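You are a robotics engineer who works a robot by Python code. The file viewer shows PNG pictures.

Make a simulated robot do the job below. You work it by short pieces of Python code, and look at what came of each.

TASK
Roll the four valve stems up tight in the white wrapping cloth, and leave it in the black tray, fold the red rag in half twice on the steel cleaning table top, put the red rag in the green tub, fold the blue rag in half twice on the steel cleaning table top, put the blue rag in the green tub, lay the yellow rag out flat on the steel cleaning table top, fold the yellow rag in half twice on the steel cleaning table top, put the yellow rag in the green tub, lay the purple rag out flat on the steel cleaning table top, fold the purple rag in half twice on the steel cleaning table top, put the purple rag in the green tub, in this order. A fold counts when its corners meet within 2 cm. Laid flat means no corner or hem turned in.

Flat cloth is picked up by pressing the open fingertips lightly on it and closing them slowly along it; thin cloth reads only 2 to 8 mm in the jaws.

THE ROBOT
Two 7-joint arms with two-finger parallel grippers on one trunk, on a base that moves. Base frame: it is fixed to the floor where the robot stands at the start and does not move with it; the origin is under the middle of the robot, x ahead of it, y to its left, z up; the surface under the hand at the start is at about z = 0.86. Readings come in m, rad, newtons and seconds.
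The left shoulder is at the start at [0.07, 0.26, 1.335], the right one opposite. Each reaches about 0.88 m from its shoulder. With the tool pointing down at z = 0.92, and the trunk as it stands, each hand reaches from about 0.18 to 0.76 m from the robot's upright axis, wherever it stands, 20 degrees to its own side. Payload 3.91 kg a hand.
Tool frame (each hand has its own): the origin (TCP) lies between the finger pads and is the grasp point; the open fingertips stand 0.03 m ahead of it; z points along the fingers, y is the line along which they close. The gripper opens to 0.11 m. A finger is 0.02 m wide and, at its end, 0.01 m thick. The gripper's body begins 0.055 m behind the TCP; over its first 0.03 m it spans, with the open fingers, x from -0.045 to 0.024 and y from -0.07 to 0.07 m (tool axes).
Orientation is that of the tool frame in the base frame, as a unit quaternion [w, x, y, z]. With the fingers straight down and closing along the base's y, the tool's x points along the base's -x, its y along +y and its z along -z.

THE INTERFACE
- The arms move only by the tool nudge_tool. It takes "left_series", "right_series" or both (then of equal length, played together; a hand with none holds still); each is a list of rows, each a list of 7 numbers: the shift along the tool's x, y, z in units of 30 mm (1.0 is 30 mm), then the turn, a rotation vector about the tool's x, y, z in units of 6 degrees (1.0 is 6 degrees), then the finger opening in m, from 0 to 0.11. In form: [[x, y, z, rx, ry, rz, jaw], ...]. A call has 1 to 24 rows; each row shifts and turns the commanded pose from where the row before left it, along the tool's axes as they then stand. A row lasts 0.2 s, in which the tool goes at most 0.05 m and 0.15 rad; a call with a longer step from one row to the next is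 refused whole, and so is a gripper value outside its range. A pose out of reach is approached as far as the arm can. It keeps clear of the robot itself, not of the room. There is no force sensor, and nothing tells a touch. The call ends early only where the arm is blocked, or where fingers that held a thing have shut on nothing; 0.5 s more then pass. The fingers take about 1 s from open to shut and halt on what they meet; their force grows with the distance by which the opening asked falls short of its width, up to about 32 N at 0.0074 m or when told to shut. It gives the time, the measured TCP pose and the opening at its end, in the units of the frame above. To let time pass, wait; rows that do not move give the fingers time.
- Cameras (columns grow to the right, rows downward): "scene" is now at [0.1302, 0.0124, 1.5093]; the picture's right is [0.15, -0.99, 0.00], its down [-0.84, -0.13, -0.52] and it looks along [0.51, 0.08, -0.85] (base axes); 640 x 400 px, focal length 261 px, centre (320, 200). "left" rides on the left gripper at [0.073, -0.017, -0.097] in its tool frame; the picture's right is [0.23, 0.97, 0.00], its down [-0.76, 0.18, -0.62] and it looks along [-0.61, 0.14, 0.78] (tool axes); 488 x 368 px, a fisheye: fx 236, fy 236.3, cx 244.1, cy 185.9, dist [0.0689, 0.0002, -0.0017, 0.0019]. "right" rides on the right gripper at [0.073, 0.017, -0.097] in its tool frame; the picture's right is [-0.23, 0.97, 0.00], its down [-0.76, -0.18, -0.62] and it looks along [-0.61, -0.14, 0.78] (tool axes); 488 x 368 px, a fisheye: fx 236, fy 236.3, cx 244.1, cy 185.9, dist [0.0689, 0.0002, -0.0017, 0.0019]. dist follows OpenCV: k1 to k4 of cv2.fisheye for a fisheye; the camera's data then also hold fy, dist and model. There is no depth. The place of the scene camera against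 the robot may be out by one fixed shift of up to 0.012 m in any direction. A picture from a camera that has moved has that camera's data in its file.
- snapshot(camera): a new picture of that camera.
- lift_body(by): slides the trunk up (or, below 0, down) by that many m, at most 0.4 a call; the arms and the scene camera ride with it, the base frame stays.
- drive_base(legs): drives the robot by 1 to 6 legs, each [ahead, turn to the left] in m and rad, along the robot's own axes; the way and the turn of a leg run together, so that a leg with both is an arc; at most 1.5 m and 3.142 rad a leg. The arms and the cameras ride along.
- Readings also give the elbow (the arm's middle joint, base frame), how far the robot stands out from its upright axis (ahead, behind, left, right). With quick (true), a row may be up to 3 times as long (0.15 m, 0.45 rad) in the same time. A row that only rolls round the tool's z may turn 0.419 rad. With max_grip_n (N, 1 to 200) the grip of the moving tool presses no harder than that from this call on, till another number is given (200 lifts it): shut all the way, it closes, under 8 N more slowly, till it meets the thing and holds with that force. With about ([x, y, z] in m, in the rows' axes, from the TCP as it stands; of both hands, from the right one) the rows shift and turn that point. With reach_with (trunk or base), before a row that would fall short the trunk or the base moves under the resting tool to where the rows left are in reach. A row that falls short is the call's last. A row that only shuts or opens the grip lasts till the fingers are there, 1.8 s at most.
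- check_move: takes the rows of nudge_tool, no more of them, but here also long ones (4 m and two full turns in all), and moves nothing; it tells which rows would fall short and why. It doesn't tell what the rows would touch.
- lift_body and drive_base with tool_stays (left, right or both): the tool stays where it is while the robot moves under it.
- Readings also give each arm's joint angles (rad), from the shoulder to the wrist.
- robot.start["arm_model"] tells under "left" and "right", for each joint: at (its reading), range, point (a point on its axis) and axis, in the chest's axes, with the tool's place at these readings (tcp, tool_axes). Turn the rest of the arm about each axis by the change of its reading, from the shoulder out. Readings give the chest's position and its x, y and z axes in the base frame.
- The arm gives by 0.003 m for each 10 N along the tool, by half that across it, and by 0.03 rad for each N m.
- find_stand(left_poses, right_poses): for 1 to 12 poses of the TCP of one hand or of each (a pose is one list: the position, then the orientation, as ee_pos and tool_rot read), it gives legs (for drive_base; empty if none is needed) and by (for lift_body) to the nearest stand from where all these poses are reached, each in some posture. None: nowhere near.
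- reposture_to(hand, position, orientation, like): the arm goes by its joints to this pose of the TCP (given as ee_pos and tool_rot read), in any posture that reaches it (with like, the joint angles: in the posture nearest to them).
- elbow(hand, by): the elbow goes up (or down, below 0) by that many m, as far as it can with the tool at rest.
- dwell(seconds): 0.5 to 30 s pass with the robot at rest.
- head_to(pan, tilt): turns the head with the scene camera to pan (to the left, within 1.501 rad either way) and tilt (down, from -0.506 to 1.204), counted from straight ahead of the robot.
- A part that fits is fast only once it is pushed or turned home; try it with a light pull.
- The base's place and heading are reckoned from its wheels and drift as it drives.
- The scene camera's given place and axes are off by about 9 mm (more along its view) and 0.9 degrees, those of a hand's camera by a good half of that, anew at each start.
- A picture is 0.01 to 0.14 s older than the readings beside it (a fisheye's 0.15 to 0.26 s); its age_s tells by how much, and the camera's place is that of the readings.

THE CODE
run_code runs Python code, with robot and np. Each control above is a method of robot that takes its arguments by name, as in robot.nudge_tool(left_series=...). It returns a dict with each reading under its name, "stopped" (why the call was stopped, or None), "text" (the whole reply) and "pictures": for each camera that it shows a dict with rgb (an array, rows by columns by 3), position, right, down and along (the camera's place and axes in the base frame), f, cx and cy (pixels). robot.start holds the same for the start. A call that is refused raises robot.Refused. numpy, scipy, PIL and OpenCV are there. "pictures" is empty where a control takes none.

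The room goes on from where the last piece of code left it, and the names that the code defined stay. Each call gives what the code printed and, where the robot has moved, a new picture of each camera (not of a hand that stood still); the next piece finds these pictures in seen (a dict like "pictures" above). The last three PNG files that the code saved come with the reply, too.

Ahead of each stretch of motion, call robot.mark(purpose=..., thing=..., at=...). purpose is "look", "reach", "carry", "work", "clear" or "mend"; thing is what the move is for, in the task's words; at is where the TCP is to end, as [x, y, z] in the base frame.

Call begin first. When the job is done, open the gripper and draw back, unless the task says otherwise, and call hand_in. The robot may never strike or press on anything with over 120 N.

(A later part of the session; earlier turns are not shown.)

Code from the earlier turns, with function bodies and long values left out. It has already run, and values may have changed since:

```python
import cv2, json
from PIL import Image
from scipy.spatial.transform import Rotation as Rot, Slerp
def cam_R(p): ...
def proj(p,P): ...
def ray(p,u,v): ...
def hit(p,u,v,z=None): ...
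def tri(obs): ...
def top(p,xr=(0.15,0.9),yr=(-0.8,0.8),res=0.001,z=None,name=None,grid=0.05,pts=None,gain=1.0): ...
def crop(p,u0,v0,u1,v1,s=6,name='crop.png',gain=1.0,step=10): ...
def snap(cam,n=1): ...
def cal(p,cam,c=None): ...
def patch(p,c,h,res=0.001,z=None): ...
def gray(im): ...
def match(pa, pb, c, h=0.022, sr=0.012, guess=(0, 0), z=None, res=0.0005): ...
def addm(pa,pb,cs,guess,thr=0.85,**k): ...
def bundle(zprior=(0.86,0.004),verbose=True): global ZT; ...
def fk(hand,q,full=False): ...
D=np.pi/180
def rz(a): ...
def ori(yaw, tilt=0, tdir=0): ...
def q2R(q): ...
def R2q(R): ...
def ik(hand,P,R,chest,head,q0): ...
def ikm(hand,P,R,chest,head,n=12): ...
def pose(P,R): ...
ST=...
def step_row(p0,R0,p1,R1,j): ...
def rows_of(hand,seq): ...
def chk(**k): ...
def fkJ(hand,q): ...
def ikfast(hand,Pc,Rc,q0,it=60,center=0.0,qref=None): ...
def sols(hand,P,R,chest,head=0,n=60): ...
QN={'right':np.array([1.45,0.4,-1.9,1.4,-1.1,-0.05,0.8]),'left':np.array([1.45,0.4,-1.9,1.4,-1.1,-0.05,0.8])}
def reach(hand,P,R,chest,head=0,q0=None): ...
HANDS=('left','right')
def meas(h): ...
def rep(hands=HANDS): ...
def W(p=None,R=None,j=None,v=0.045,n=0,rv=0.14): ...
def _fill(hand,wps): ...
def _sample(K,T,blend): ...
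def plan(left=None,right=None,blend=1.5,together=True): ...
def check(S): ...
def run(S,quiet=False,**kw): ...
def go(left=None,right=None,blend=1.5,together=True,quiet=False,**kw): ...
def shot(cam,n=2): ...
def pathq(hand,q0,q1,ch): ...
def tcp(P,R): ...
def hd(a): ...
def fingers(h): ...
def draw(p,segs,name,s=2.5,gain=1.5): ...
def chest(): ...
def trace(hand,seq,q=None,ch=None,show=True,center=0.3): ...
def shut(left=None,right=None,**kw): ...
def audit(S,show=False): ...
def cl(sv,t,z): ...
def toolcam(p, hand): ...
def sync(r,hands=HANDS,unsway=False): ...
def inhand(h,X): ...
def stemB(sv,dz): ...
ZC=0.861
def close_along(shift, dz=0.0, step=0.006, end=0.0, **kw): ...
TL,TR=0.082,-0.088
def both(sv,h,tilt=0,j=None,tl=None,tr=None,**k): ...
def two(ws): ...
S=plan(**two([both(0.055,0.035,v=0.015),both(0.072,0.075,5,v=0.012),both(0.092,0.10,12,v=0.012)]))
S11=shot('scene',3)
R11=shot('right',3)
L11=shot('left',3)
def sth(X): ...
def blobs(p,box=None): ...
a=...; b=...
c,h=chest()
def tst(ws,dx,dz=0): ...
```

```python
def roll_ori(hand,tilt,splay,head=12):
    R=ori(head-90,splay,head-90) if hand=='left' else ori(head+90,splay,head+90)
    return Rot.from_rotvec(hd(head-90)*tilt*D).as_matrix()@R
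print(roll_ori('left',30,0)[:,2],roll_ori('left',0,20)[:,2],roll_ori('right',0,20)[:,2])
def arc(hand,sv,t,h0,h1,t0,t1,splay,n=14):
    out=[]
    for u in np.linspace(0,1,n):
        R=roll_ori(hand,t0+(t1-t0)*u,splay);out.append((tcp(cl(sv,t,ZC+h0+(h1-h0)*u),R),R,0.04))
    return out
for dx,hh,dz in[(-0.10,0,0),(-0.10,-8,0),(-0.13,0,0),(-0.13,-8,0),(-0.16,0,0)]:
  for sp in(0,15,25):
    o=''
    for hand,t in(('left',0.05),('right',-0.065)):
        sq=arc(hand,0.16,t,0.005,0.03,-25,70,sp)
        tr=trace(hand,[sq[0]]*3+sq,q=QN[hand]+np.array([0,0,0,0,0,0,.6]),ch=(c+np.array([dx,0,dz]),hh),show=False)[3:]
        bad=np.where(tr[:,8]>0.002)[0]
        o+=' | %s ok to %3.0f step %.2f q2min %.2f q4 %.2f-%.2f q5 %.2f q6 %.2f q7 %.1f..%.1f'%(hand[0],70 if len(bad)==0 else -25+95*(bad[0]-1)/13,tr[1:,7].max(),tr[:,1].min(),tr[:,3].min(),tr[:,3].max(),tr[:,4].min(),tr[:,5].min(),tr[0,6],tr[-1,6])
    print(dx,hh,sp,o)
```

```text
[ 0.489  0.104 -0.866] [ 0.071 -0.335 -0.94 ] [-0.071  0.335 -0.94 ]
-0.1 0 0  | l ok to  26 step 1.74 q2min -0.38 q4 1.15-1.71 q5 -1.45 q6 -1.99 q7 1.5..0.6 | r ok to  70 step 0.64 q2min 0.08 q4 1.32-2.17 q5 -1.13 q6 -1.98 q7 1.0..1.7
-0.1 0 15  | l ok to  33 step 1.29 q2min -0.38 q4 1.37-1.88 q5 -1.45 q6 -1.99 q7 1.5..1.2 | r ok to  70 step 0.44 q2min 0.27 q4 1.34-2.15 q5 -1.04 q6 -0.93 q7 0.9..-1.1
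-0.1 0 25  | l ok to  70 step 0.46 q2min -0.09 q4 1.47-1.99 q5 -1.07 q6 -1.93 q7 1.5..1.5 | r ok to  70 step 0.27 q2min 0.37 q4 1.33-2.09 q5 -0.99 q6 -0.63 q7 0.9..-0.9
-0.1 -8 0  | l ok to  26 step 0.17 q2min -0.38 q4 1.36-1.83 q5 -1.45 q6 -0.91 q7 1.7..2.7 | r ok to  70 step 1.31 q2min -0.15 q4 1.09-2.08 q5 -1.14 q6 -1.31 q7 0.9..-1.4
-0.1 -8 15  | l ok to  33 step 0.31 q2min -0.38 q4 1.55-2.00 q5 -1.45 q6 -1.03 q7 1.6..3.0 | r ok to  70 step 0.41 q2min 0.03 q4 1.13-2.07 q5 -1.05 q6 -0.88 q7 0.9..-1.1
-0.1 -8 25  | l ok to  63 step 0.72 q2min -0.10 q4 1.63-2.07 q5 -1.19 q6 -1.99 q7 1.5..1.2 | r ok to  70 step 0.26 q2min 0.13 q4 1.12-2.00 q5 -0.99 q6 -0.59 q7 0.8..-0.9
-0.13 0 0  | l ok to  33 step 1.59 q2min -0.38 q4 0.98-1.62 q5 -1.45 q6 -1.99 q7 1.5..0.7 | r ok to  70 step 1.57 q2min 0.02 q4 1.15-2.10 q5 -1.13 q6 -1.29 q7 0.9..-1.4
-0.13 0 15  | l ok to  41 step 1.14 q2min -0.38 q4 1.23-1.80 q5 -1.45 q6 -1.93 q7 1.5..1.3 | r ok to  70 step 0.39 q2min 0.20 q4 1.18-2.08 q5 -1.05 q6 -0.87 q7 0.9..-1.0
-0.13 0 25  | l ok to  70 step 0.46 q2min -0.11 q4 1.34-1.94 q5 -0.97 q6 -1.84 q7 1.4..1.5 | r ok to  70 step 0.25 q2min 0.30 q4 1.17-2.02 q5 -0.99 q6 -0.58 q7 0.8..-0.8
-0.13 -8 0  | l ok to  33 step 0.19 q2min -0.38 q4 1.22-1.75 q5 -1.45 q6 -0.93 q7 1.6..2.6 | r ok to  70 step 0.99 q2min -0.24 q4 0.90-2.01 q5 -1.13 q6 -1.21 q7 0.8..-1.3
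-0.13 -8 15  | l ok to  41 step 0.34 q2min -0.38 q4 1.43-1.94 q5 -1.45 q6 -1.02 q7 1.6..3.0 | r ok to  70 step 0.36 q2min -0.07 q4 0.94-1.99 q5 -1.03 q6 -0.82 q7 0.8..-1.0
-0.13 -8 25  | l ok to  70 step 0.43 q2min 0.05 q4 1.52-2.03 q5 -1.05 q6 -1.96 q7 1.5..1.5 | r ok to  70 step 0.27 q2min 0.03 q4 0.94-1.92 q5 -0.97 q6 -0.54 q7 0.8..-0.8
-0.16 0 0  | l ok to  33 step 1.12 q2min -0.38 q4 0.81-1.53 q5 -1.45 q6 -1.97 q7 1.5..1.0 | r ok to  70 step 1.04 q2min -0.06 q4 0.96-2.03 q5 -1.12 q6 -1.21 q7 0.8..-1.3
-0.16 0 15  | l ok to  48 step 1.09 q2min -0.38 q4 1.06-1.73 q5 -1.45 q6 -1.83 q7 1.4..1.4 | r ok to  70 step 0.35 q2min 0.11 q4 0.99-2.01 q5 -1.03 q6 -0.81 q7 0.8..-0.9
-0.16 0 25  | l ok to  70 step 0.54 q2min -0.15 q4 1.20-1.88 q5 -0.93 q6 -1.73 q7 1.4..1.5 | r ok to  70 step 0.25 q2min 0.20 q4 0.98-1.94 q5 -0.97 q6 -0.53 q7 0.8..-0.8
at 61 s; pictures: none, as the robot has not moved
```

```python
res=[]
for dx in(-0.10,-0.14):
 for hh in(-8,0,8):
  for dz in(-0.05,0,0.06):
   o=''
   for hand,t,sps in(('left',0.052,(25,35)),('right',-0.068,(25,))):
     for sp in sps:
        sq=arc(hand,0.16,t,0.005,0.02,-25,55,sp,17)
        tr=trace(hand,[sq[0]]*3+sq,q=QN[hand]+np.array([0,0,0,0,0,0,.6]),ch=(c+np.array([dx,0,dz]),hh),show=False,center=0.1)[3:]
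        o+=' | %s%d err %.3f step %.2f q2 %.2f q4 %.2f-%.2f q5 %.2f q6 %.2f'%(hand[0],sp,tr[:,8].max(),tr[1:,7].max(),tr[:,1].min(),tr[:,3].min(),tr[:,3].max(),tr[:,4].min(),tr[:,5].min())
   print(dx,hh,dz,o)
```

```text
-0.1 -8 -0.05  | l25 err 0.090 step 0.36 q2 -0.38 q4 1.76-2.19 q5 -1.45 q6 -1.13 | l35 err 0.000 step 1.50 q2 0.21 q4 1.82-2.23 q5 -0.85 q6 -1.33 | r25 err 0.000 step 0.19 q2 0.18 q4 1.26-2.12 q5 -1.01 q6 -0.63
-0.1 -8 0  | l25 err 0.000 step 0.41 q2 0.16 q4 1.64-2.06 q5 -1.29 q6 -1.80 | l35 err 0.000 step 0.46 q2 0.30 q4 1.70-2.10 q5 -0.79 q6 -1.14 | r25 err 0.000 step 0.17 q2 0.13 q4 1.12-1.99 q5 -1.01 q6 -0.57
-0.1 -8 0.06  | l25 err 0.000 step 0.51 q2 -0.03 q4 1.46-1.92 q5 -0.86 q6 -1.69 | l35 err 0.000 step 0.28 q2 0.32 q4 1.52-1.92 q5 -0.75 q6 -0.97 | r25 err 0.000 step 0.18 q2 0.04 q4 0.88-1.81 q5 -0.96 q6 -0.48
-0.1 0 -0.05  | l25 err 0.065 step 0.39 q2 -0.38 q4 1.60-2.08 q5 -1.45 q6 -1.24 | l35 err 0.000 step 0.86 q2 0.24 q4 1.68-2.14 q5 -0.84 q6 -1.27 | r25 err 0.000 step 0.21 q2 0.42 q4 1.46-2.21 q5 -1.01 q6 -0.68
-0.1 0 0  | l25 err 0.000 step 0.22 q2 -0.01 q4 1.48-1.98 q5 -1.00 q6 -1.67 | l35 err 0.000 step 0.40 q2 0.28 q4 1.55-2.01 q5 -0.82 q6 -1.11 | r25 err 0.000 step 0.18 q2 0.38 q4 1.33-2.08 q5 -1.00 q6 -0.61
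-0.1 0 0.06  | l25 err 0.000 step 0.88 q2 -0.17 q4 1.29-1.83 q5 -0.90 q6 -1.58 | l35 err 0.000 step 0.25 q2 0.28 q4 1.36-1.84 q5 -0.79 q6 -0.94 | r25 err 0.000 step 0.16 q2 0.30 q4 1.12-1.91 q5 -0.99 q6 -0.52
-0.1 8 -0.05  | l25 err 0.000 step 0.64 q2 -0.08 q4 1.43-1.99 q5 -1.42 q6 -1.62 | l35 err 0.000 step 0.54 q2 0.20 q4 1.52-2.05 q5 -0.86 q6 -1.19 | r25 err 0.000 step 0.22 q2 0.65 q4 1.62-2.29 q5 -1.01 q6 -0.71
-0.1 8 0  | l25 err 0.000 step 0.28 q2 -0.18 q4 1.30-1.90 q5 -0.95 q6 -1.54 | l35 err 0.000 step 0.32 q2 0.17 q4 1.39-1.92 q5 -0.85 q6 -1.05 | r25 err 0.000 step 0.19 q2 0.61 q4 1.50-2.16 q5 -1.00 q6 -0.64
-0.1 8 0.06  | l25 err 0.000 step 0.37 q2 -0.00 q4 1.09-1.75 q5 -0.93 q6 -1.22 | l35 err 0.000 step 0.22 q2 0.11 q4 1.18-1.75 q5 -0.83 q6 -0.89 | r25 err 0.000 step 0.16 q2 0.54 q4 1.31-1.98 q5 -0.97 q6 -0.55
-0.14 -8 -0.05  | l25 err 0.061 step 0.43 q2 -0.38 q4 1.61-2.10 q5 -1.45 q6 -1.13 | l35 err 0.000 step 0.77 q2 0.32 q4 1.68-2.15 q5 -0.82 q6 -1.22 | r25 err 0.000 step 0.17 q2 0.06 q4 1.02-2.01 q5 -0.98 q6 -0.56
-0.14 -8 0  | l25 err 0.000 step 0.24 q2 0.12 q4 1.49-2.00 q5 -0.95 q6 -1.66 | l35 err 0.000 step 0.37 q2 0.36 q4 1.55-2.02 q5 -0.80 q6 -1.09 | r25 err 0.000 step 0.20 q2 -0.00 q4 0.87-1.88 q5 -0.93 q6 -0.50
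-0.14 -8 0.06  | l25 err 0.016 step 0.51 q2 0.07 q4 1.30-1.85 q5 -0.87 q6 -1.34 | l35 err 0.000 step 0.24 q2 0.35 q4 1.37-1.85 q5 -0.76 q6 -0.92 | r25 err 0.000 step 0.23 q2 -0.09 q4 0.66-1.70 q5 -0.85 q6 -0.41
-0.14 0 -0.05  | l25 err 0.000 step 0.53 q2 0.07 q4 1.43-2.00 q5 -1.36 q6 -1.61 | l35 err 0.000 step 0.52 q2 0.30 q4 1.52-2.05 q5 -0.85 q6 -1.18 | r25 err 0.000 step 0.18 q2 0.33 q4 1.25-2.11 q5 -1.01 q6 -0.61
-0.14 0 0  | l25 err 0.000 step 0.29 q2 -0.05 q4 1.30-1.91 q5 -0.92 q6 -1.54 | l35 err 0.000 step 0.32 q2 0.31 q4 1.39-1.93 q5 -0.83 q6 -1.04 | r25 err 0.000 step 0.16 q2 0.27 q4 1.10-1.98 q5 -1.00 q6 -0.54
-0.14 0 0.06  | l25 err 0.000 step 0.33 q2 0.10 q4 1.10-1.75 q5 -0.90 q6 -1.22 | l35 err 0.000 step 0.22 q2 0.24 q4 1.19-1.75 q5 -0.80 q6 -0.88 | r25 err 0.000 step 0.19 q2 0.18 q4 0.87-1.81 q5 -0.95 q6 -0.45
-0.14 8 -0.05  | l25 err 0.000 step 0.26 q2 -0.05 q4 1.24-1.92 q5 -1.02 q6 -1.48 | l35 err 0.000 step 0.39 q2 0.14 q4 1.34-1.95 q5 -0.87 q6 -1.11 | r25 err 0.000 step 0.19 q2 0.57 q4 1.44-2.20 q5 -1.02 q6 -0.64
-0.14 8 0  | l25 err 0.000 step 0.29 q2 -0.13 q4 1.09-1.81 q5 -0.94 q6 -1.42 | l35 err 0.000 step 0.26 q2 0.10 q4 1.20-1.83 q5 -0.86 q6 -0.98 | r25 err 0.000 step 0.17 q2 0.52 q4 1.31-2.07 q5 -1.00 q6 -0.57
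-0.14 8 0.06  | l25 err 0.000 step 0.29 q2 -0.11 q4 0.85-1.65 q5 -0.90 q6 -1.11 | l35 err 0.000 step 0.20 q2 0.03 q4 0.97-1.66 q5 -0.83 q6 -0.83 | r25 err 0.000 step 0.15 q2 0.44 q4 1.10-1.89 q5 -0.98 q6 -0.48
at 61 s; pictures: none, as the robot has not moved
```

```python
robot.mark(purpose='work',thing='white wrapping cloth',at=list(ST['cmd']['right'][0]))
r=robot.drive_base(legs=[[-0.11,0.0]],tool_stays='both');ST['rd']=r;rep();print(r['chest axes'],r['robot x, y, heading'])
```

```text
left p=[0.5848 0.0147 0.9897] err_mm=[ 3.9  0.9 -0.6] rot_err=0.006 gap=0.0017 q=[ 1.7  -0.08 -2.09  1.7  -1.12 -0.12  1.98]
right p=[ 0.6198 -0.1516  0.9898] err_mm=[ 3.6  0.9 -0.5] rot_err=0.004 gap=0.0017 q=[ 1.68  0.36 -2.06  1.85 -1.03 -0.22  1.23]
t=63.8 stopped=None chest=[0.097, -0.0005, 1.3343]
[[1.0, -0.0004, -0.0008], [0.0004, 1.0, 0.0], [0.0008, 0.0, 1.0]] [0.0988, -0.0008, -0.002]
at 64 s; pictures: scene
```

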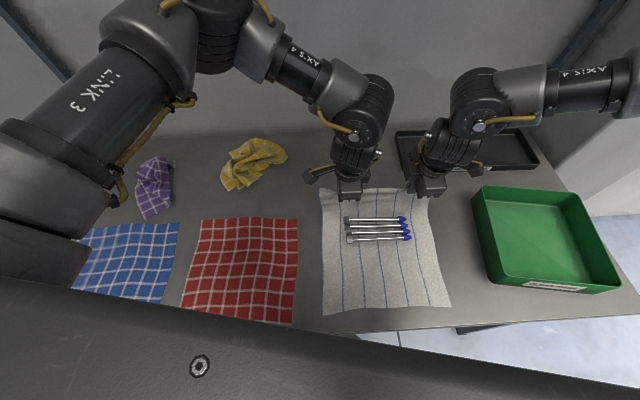

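```python
sync(ST['rd'],unsway=True)
def both(sv,h,tilt=0,j=None,tl=None,tr=None,sl=0,sr=0,**k):
    tl=TL if tl is None else tl;tr=TR if tr is None else tr
    RL_,RR_=roll_ori('left',tilt,sl),roll_ori('right',tilt,sr)
    return W(tcp(cl(sv,tl,ZC+h),RL_),RL_,j,**k),W(tcp(cl(sv,tr,ZC+h),RR_),RR_,j,**k)
S=plan(**two([both(0.112,0.116,12,v=0.012),both(0.148,0.114,15,sl=3,v=0.016),both(0.185,0.093,18,sl=6,v=0.018),both(0.208,0.06,20,sl=8,v=0.018),both(0.212,0.032,20,sl=8,v=0.016)]));audit(S)
robot.mark(purpose='work',thing='white wrapping cloth',at=list(S['right'][-1][0]))
run(S)
S12=shot('scene',3);crop(S12,300,185,460,320,9,'c2.png',1.2)
```

```text
left rows 13 min elbow 1.72 max step 0.07 max err 0.0000 q2min -0.26 q5min -1.28
right rows 13 min elbow 1.86 max step 0.08 max err 0.0000 q2min 0.38 q5min -1.09
every row is in reach
left p=[ 0.4587 -0.0078  0.9207] err_mm=[-0.1  0.1 -0.2] rot_err=0.004 gap=0.0017 q=[ 1.5  -0.27 -2.2   2.01 -1.23 -0.64  2.49]
right p=[ 0.4949 -0.1786  0.921 ] err_mm=[ 0.  -0.3 -0.2] rot_err=0.004 gap=0.0017 q=[ 1.47  0.41 -2.18  2.23 -1.06 -0.81  1.51]
t=67.3 stopped=None chest=[0.0962, -0.0007, 1.3346]
at 67 s; pictures: scene, right, left, c2.png
```

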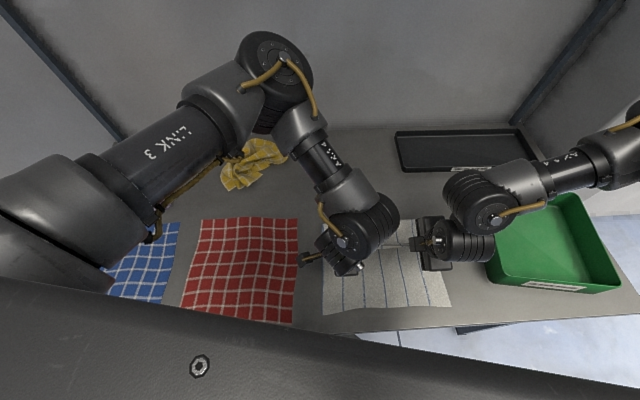

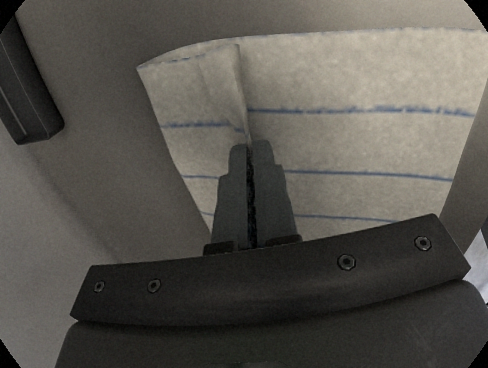

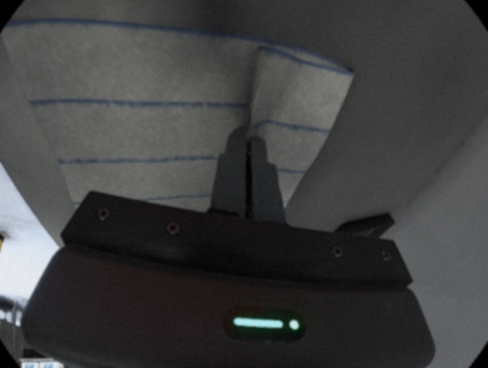

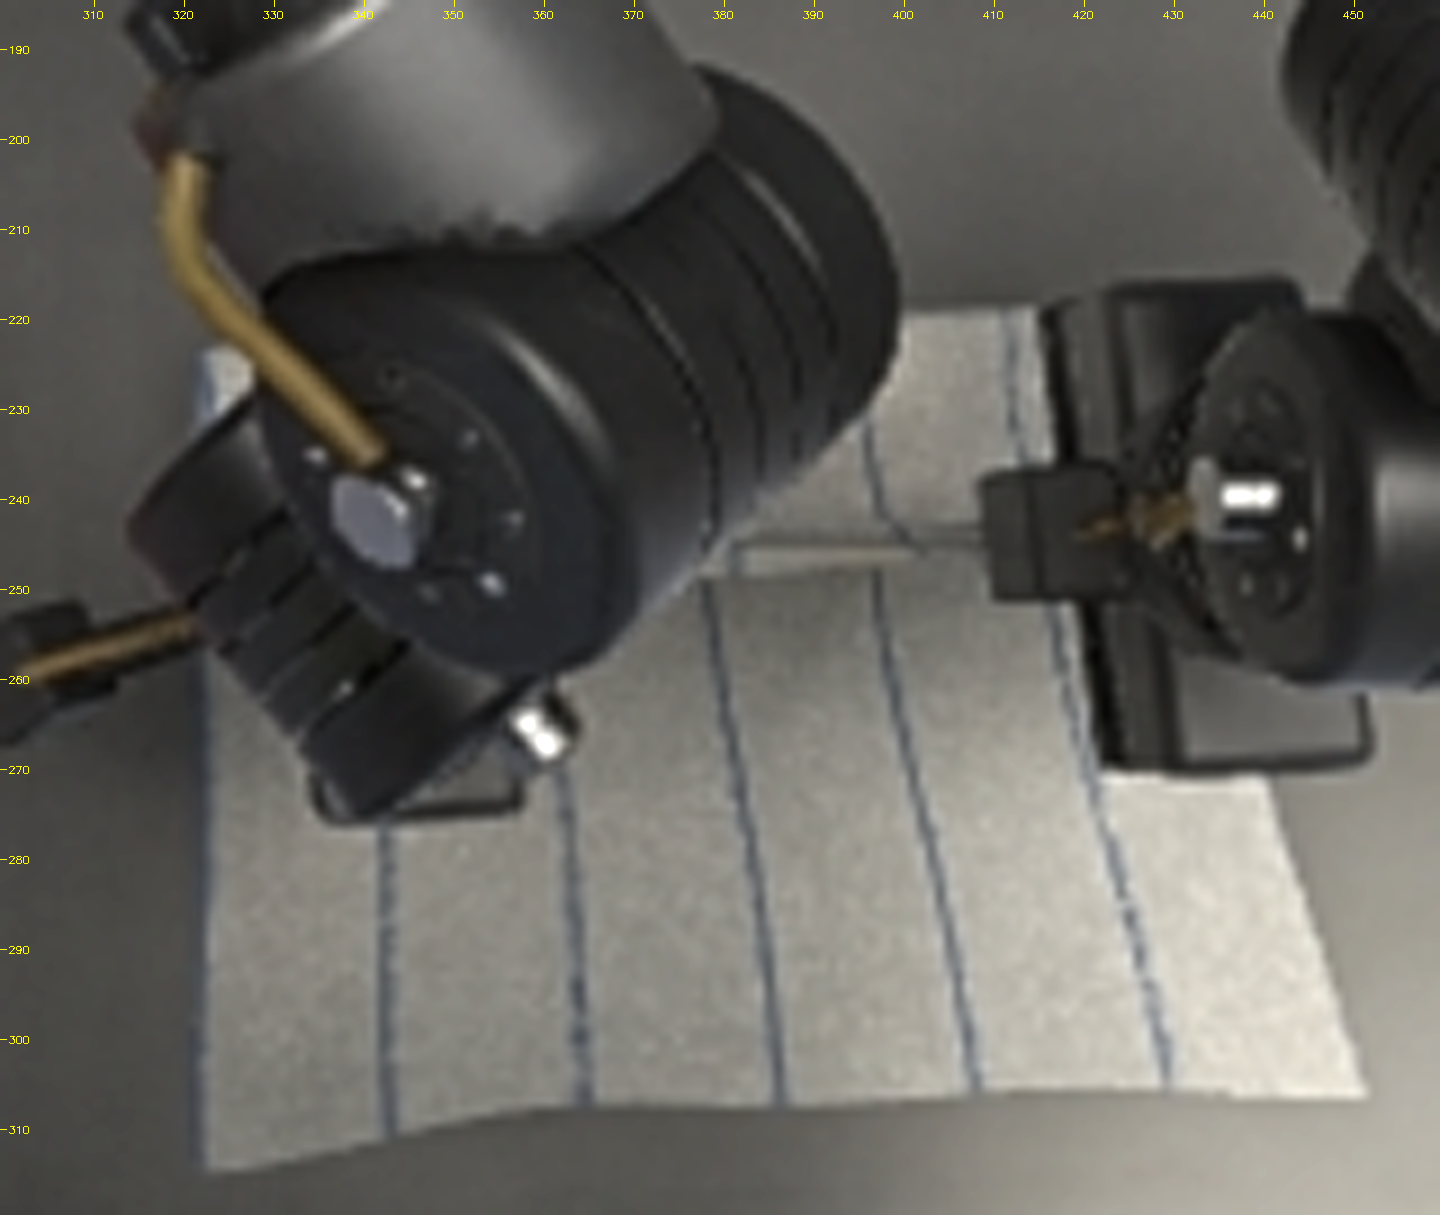

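```python
R12=shot('right',3);L12=shot('left',3)
for hh in(0.01,0.02,0.03): print(hh,sth(hit(S12,408,218.5,ZC+hh)),sth(hit(S12,323,222.5,ZC+hh)),sth(hit(R12,175,160,ZC+hh)),sth(hit(R12,200,215,ZC+hh)),sth(hit(L12,320,150,ZC+hh)))
print('near edge',sth(hit(S12,322.5,314.5,ZC)),sth(hit(S12,386,307.5,ZC)),sth(hit(S12,451,306.5,ZC)))
a=crop(R12,110,10,330,250,4,None,1.5,20);b=crop(L12,180,10,400,250,4,None,2.0,20)
Image.fromarray(np.hstack([a,b])).save('c1.png')
```

```text
0.01 [ 0.125 -0.101  0.01 ] [0.124 0.134 0.01 ] [ 0.128 -0.07   0.01 ] [0.126 0.    0.01 ] [0.123 0.06  0.01 ]
0.02 [ 0.13  -0.097  0.02 ] [0.13  0.135 0.02 ] [ 0.139 -0.077  0.02 ] [ 0.137 -0.012  0.02 ] [0.134 0.069 0.02 ]
0.03 [ 0.135 -0.093  0.03 ] [0.135 0.135 0.03 ] [ 0.149 -0.084  0.03 ] [ 0.147 -0.024  0.03 ] [0.145 0.077 0.03 ]
near edge [ 0.356  0.149 -0.   ] [ 0.349 -0.     0.   ] [ 0.355 -0.152  0.   ]
at 67 s; pictures: c1.png
```

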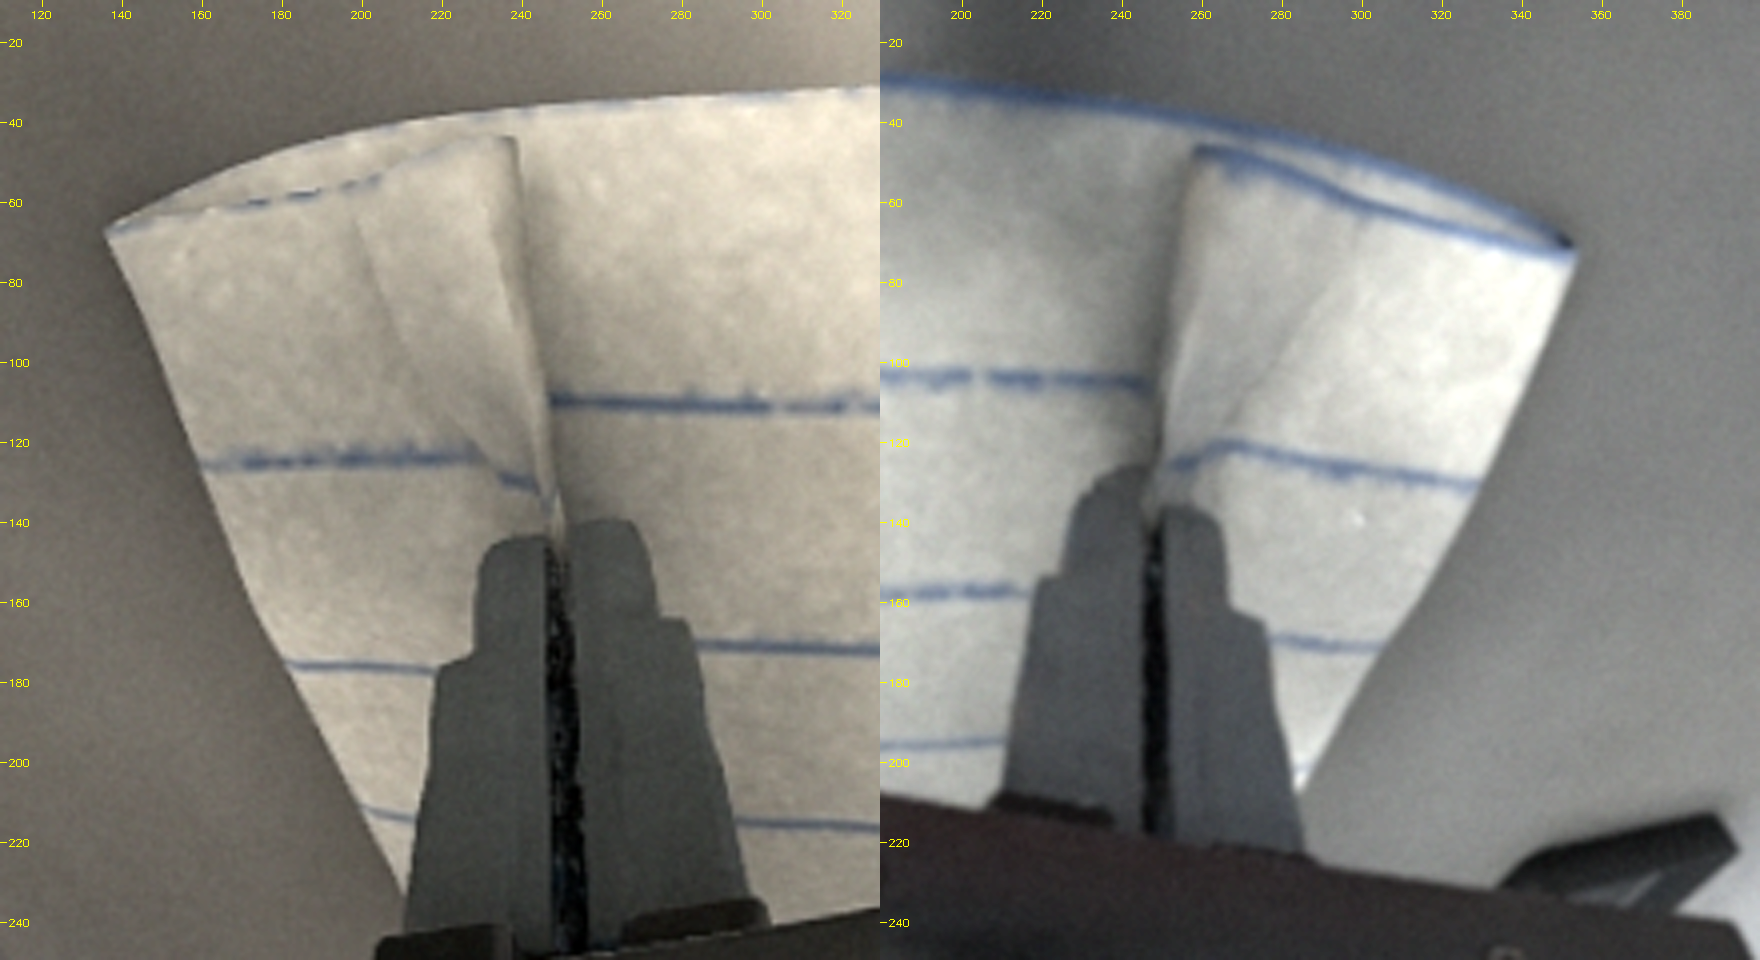

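```python
S=plan(**two([both(0.212,0.004,20,sl=8,v=0.012)]),blend=1.0);audit(S)
robot.mark(purpose='work',thing='white wrapping cloth',at=list(S['right'][-1][0]))
run(S)
robot.mark(purpose='clear',thing='white wrapping cloth',at=list(both(0.19,0.075,10)[1]['p']))
l1,r1=both(0.216,0.008,20,0.018,sl=8,n=2)
l2,r2=both(0.228,0.045,20,0.03,sl=10,v=0.02)
l3=W((0.50,0.16,0.99),roll_ori('left',5,15),0.04,v=0.04)
r3=both(0.18,0.075,0,0.095,tr=-0.06,sr=15,v=0.03)[1]
S=plan(left=[l1,l2,l3],right=[r1,r2,r3],blend=1.0);audit(S)
run(S)
S13=shot('scene',3);R13=shot('right',3);L13=shot('left',3);crop(S13,300,185,460,320,9,'c2.png',1.2)
```

```text
left rows 4 min elbow 1.93 max step 0.04 max err 0.0000 q2min -0.24 q5min -1.29
right rows 4 min elbow 2.15 max step 0.05 max err 0.0000 q2min 0.42 q5min -1.09
every row is in reach
left p=[ 0.4573 -0.0091  0.9022] err_mm=[-1.5 -1.2  9.3] rot_err=0.026 gap=0.0017 q=[ 1.41 -0.24 -2.18  1.96 -1.28 -0.71  2.44]
right p=[ 0.4943 -0.1783  0.8931] err_mm=[-0.6 -0.  -0.1] rot_err=0.004 gap=0.0017 q=[ 1.4   0.42 -2.2   2.15 -0.97 -0.84  1.39]
t=69.2 stopped=None chest=[0.0933, -0.0003, 1.3344]
left rows 10 min elbow 1.92 max step 0.19 max err 0.0000 q2min -0.26 q5min -1.29
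right rows 10 min elbow 1.97 max step 0.15 max err 0.0000 q2min 0.40 q5min -1.10
every row is in reach
STOPPED time: 70.3
left_ee_pos: [0.4574, -0.0078, 0.9013]
left_tool_rot: [0.168, 0.627, 0.755, 0.098]
left_finger_gap: 0.0129
left_joint angles: [1.414, -0.246, -2.18, 1.955, -1.292, -0.696, 2.452]
left_elbow: [0.52, 0.143, 1.26]
right_ee_pos: [0.496, -0.1785, 0.896]
right_tool_rot: [-0.138, 0.766, -0.618, 0.112]
right_finger_gap: 0.0194
right_joint angles: [1.408, 0.419, -2.197, 2.166, -0.983, -0.85, 1.405]
right_elbow: [0.5141, -0.392, 1.259]
left joints allow a turn about the tool's z of: [5.411, -0.524]
right joints allow a turn about the tool's z of: [1.571, -4.363]
trunk travel left (down, up): [-0.844, 0.096]
robot x, y, heading: [0.0989, -0.0008, -0.002]
stands out: [0.49, 0.28, 0.33, 0.47]
chest position: [0.0952, -0.0005, 1.3341]
chest axes: [[1.0, -0.0005, 0.0008], [0.0005, 1.0, 0.0001], [-0.0008, -0.0001, 1.0]]
head pan, tilt: [0.154, 1.025]
stopped in row 3 (left hand): the arm was blocked; the commanded pose is now the measured one
left p=[ 0.4574 -0.0078  0.9013] err_mm=[ -42.6 -167.8  -88.7] rot_err=0.304 gap=0.0129 q=[ 1.41 -0.25 -2.18  1.96 -1.29 -0.7   2.45]
right p=[ 0.496  -0.1785  0.896 ] err_mm=[-36.  -28.8 -69. ] rot_err=0.442 gap=0.0194 q=[ 1.41  0.42 -2.2   2.17 -0.98 -0.85  1.4 ]
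t=70.3 stopped=stopped in row 3 (left hand): the arm was blocked; the commanded pose is now the measured one chest=[0.0952, -0.0005, 1.3341]
Traceback (most recent call last):
  File "code49", line 11, in <module>
    run(S)
    ~~~^^^
  File "code13", line 42, in run
    print('STOPPED',r['text']);rep(tuple(S));sync(r,tuple(S));raise RuntimeError('stopped')
                                                              ^^^^^^^^^^^^^^^^^^^^^^^^^^^^^
RuntimeError: stopped
at 70 s; pictures: scene, right, left
```

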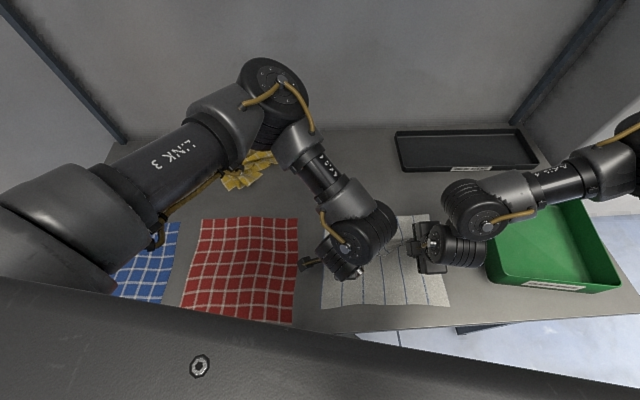

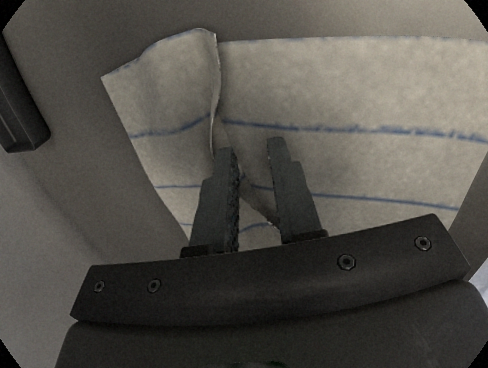

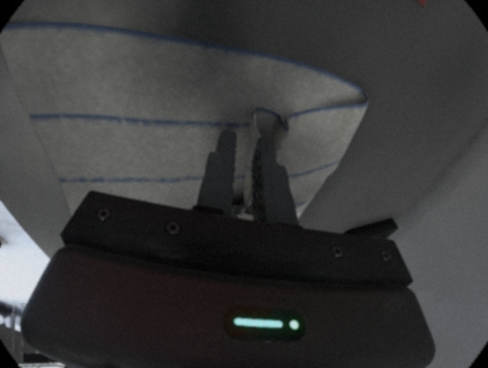

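```python
ST['jaw']={'left':0.013,'right':0.02}
S13=shot('scene',3);R13=shot('right',3);L13=shot('left',3)
a=crop(R13,80,10,330,250,4,None,1.5,20);b=crop(L13,150,10,400,250,4,None,2.0,20)
Image.fromarray(np.hstack([a,b])).save('c1.png');crop(S13,300,185,460,320,9,'c2.png',1.2)
for h_ in HANDS:
    p,R=meas(h_);print(h_,sth(p+0.03*R[:,2]))
```

```text
left [0.213 0.082 0.013]
right [ 0.211 -0.088  0.007]
at 71 s; pictures: c1.png, c2.png
```

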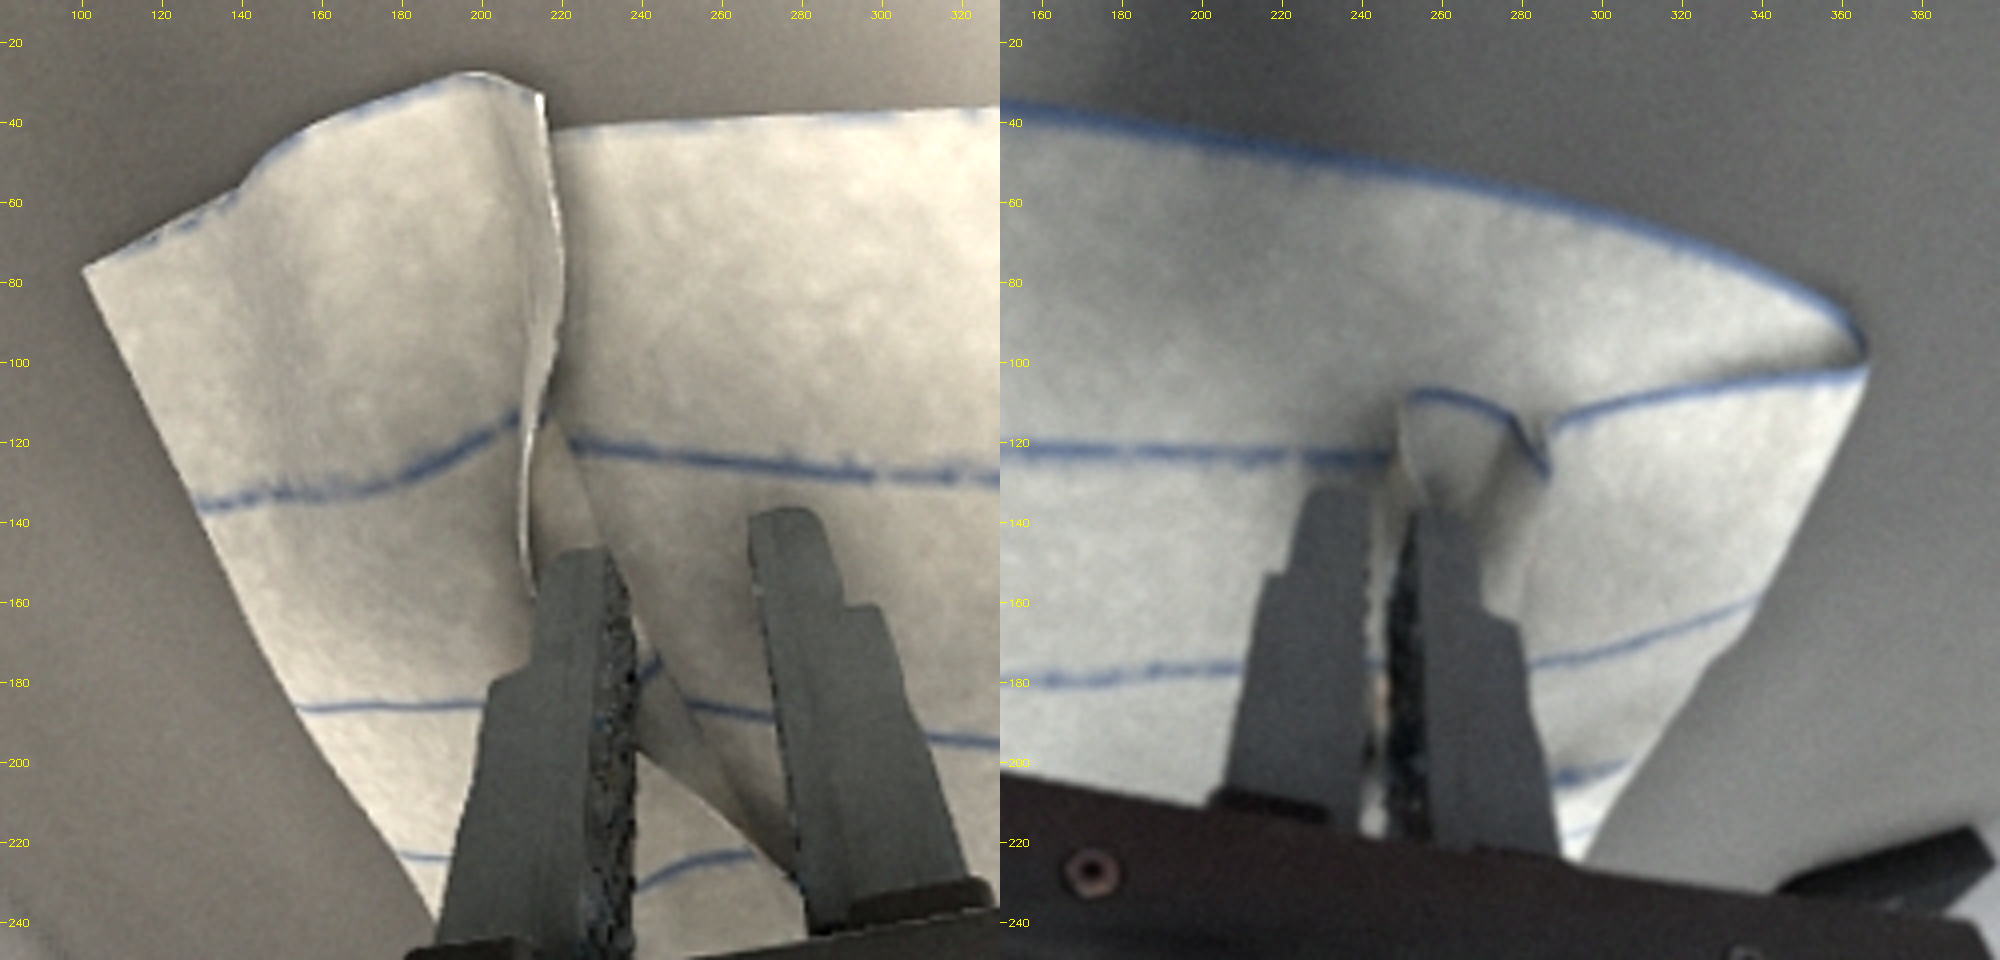

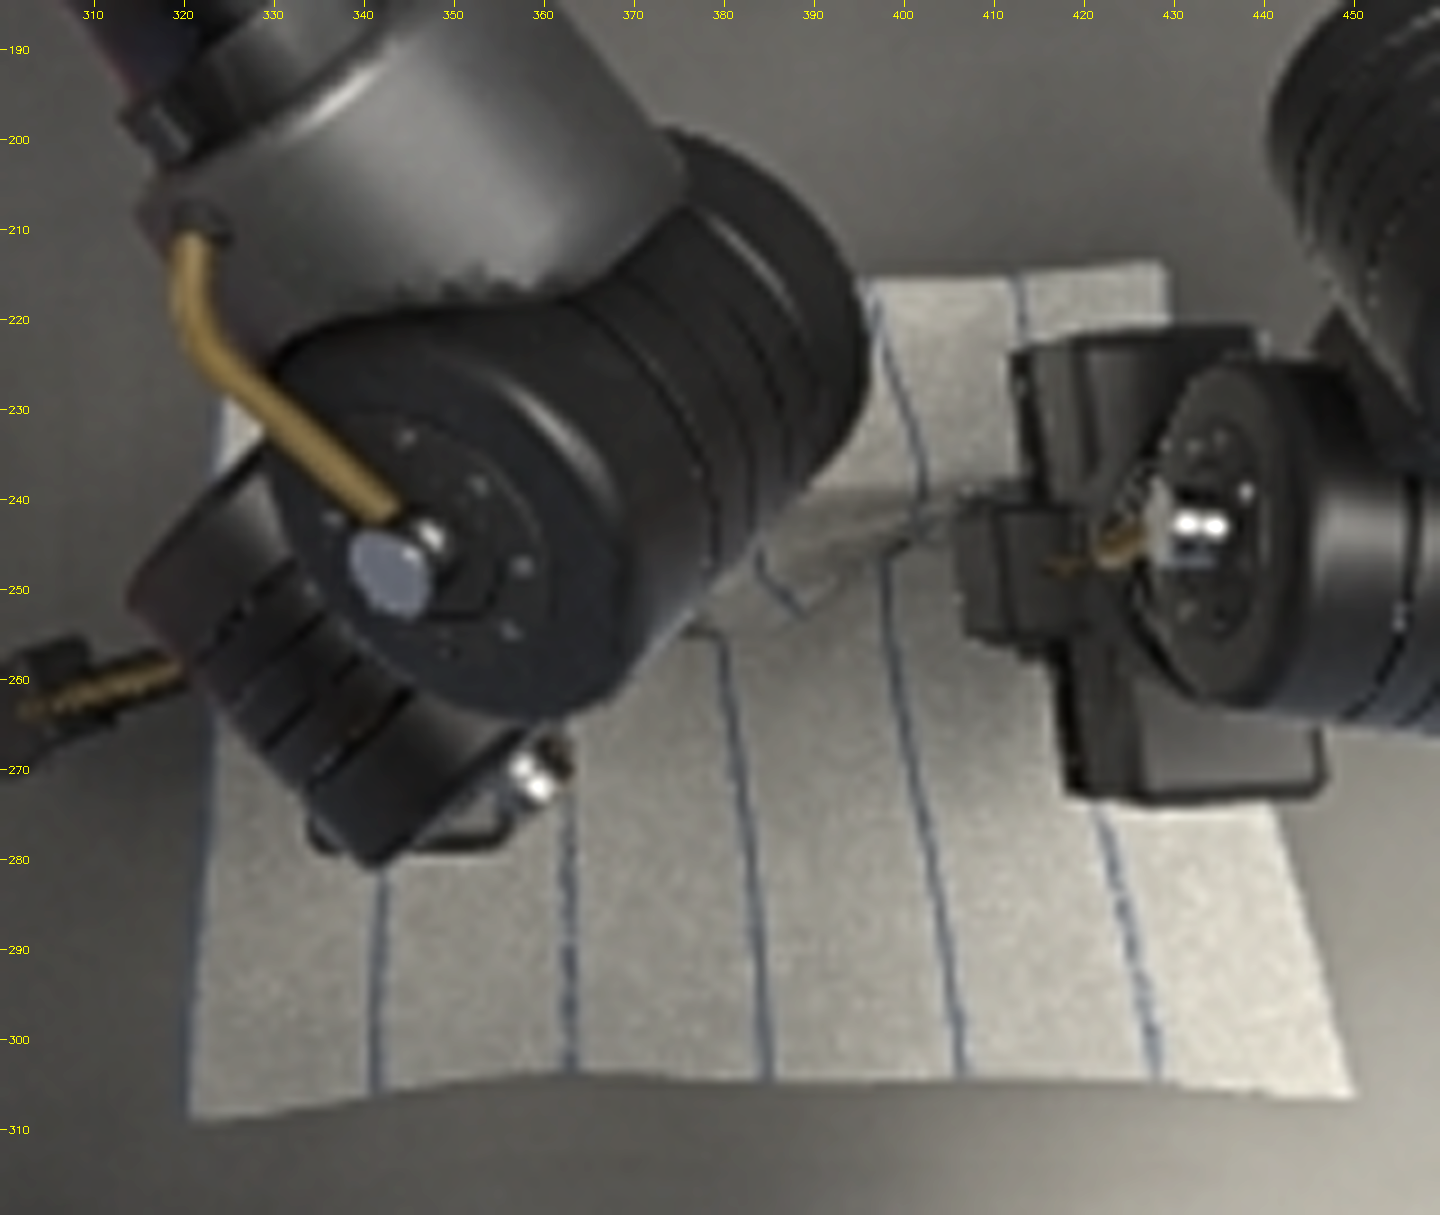

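```python
robot.mark(purpose='clear',thing='white wrapping cloth',at=list(both(0.228,0.05,20)[1]['p']))
l1,r1=both(0.218,0.03,20,0.022,sl=8,v=0.012)
l2,r2=both(0.222,0.06,15,0.03,sl=14,sr=5,v=0.02)
l3=W((0.47,0.16,0.99),roll_ori('left',5,20),0.04,v=0.03)
r3=both(0.20,0.10,5,0.06,tr=-0.14,sr=20,v=0.03)[1]
S=plan(left=[l1,l2,l3],right=[r1,r2,r3],blend=1.0);audit(S)
run(S)
S14=shot('scene',3);R14=shot('right',3);L14=shot('left',3);crop(S14,300,185,460,320,9,'c2.png',1.2)
```

```text
left rows 11 min elbow 1.97 max step 0.14 max err 0.0000 q2min -0.26 q5min -1.30
right rows 11 min elbow 2.08 max step 0.11 max err 0.0000 q2min 0.43 q5min -1.10
every row is in reach
left p=[0.4708 0.1602 0.9889] err_mm=[ 0.8  0.2 -1.1] rot_err=0.009 gap=0.0388 q=[ 1.52  0.66 -1.98  2.37 -0.92 -0.5   1.71]
right p=[ 0.5249 -0.2345  0.9859] err_mm=[-2.3  0.6 -3.2] rot_err=0.009 gap=0.0605 q=[ 1.61  0.84 -2.05  2.09 -0.83 -0.05  0.94]
t=75.0 stopped=None chest=[0.0963, -0.0007, 1.3343]
at 75 s; pictures: scene, right, left, c2.png
```

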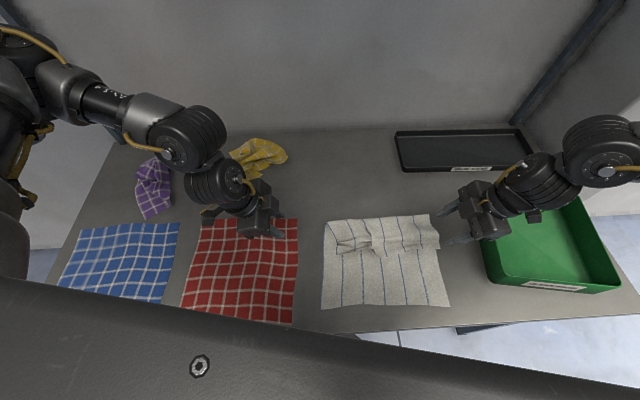

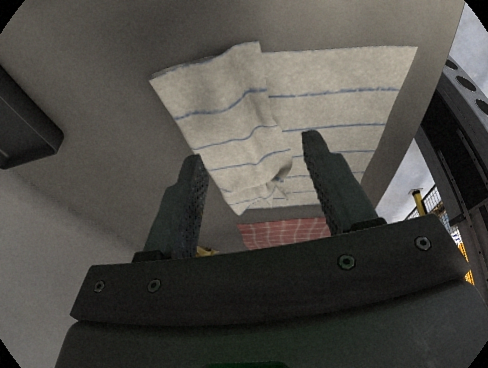

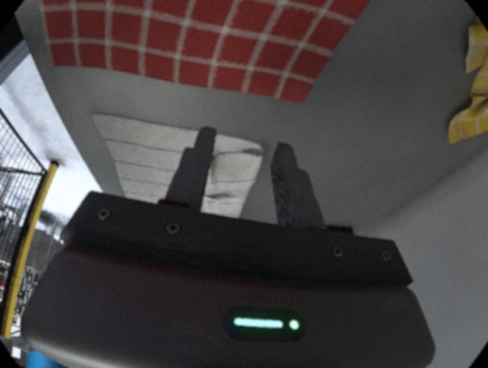

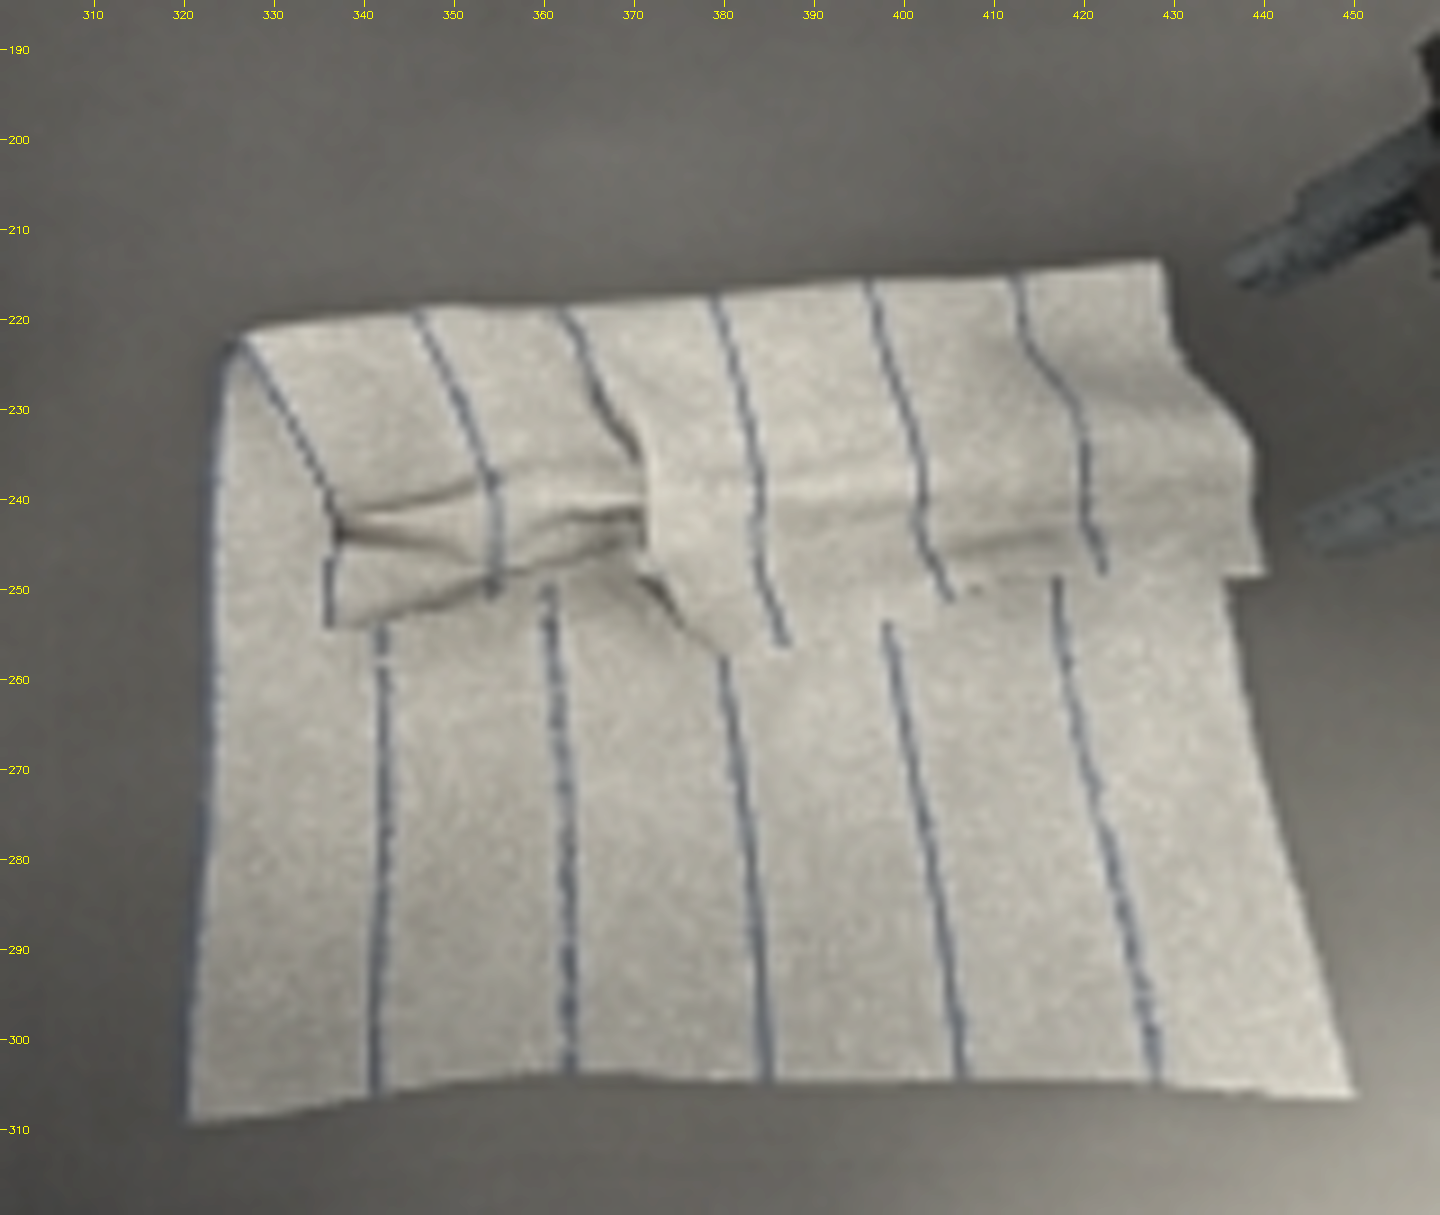

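```python
def rect(p,sr=(0.08,0.38),tr=(-0.2,0.2),h=0.0,res=0.0004,name=None,gain=1.0,grid=0.02,org=(0.694,-0.046),head=12,lo=0):
    ss=np.arange(sr[0],sr[1],res);ts=np.arange(tr[1],tr[0],-res);Sg,Tg=np.meshgrid(ss,ts,indexing='ij')
    X=np.array([org[0],org[1],ZC+h])-Sg[...,None]*hd(head)+Tg[...,None]*hd(head+90)
    uv=proj(p,X).astype(np.float32);im=cv2.remap(np.ascontiguousarray(p['rgb']),uv[...,0],uv[...,1],cv2.INTER_CUBIC)
    im=np.clip((im.astype(float)-lo)*gain,0,255).astype(np.uint8);ov=im.copy()
    for a in np.arange(np.ceil(sr[0]/grid)*grid,sr[1],grid):
        r=int(round((a-sr[0])/res));cv2.line(ov,(0,r),(im.shape[1],r),(0,255,255),1)
    for a in np.arange(np.ceil(tr[0]/grid)*grid,tr[1],grid):
        r=int(round((tr[1]-a)/res));cv2.line(ov,(r,0),(r,im.shape[0]),(0,255,255),1)
    im=cv2.addWeighted(ov,0.15,im,0.85,0)
    for a in np.arange(np.ceil(sr[0]/grid)*grid,sr[1],grid): cv2.putText(im,'%d'%round(a*1000),(2,int(round((a-sr[0])/res))+4),0,0.4,(255,60,0),1)
    for a in np.arange(np.ceil(tr[0]/grid)*grid,tr[1],grid): cv2.putText(im,'%d'%round(a*1000),(int(round((tr[1]-a)/res))-12,12),0,0.4,(255,60,0),1)
    if name: Image.fromarray(im).save(name)
    return im
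S14=shot('scene',8);R14=shot('right',6)
Image.fromarray(np.vstack([rect(S14,(0.08,0.26),h=0.012,res=0.0003,gain=2.2,lo=80),rect(R14,(0.08,0.26),h=0.012,res=0.0003,gain=2.2,lo=60)])).save('c1.png')
crop(R14,135,25,335,230,6,'c2.png',1.5,20)
crop(L14,170,110,290,230,8,'c3.png',1.7,20)
```

```text
at 75 s; pictures: c1.png, c2.png, c3.png
```

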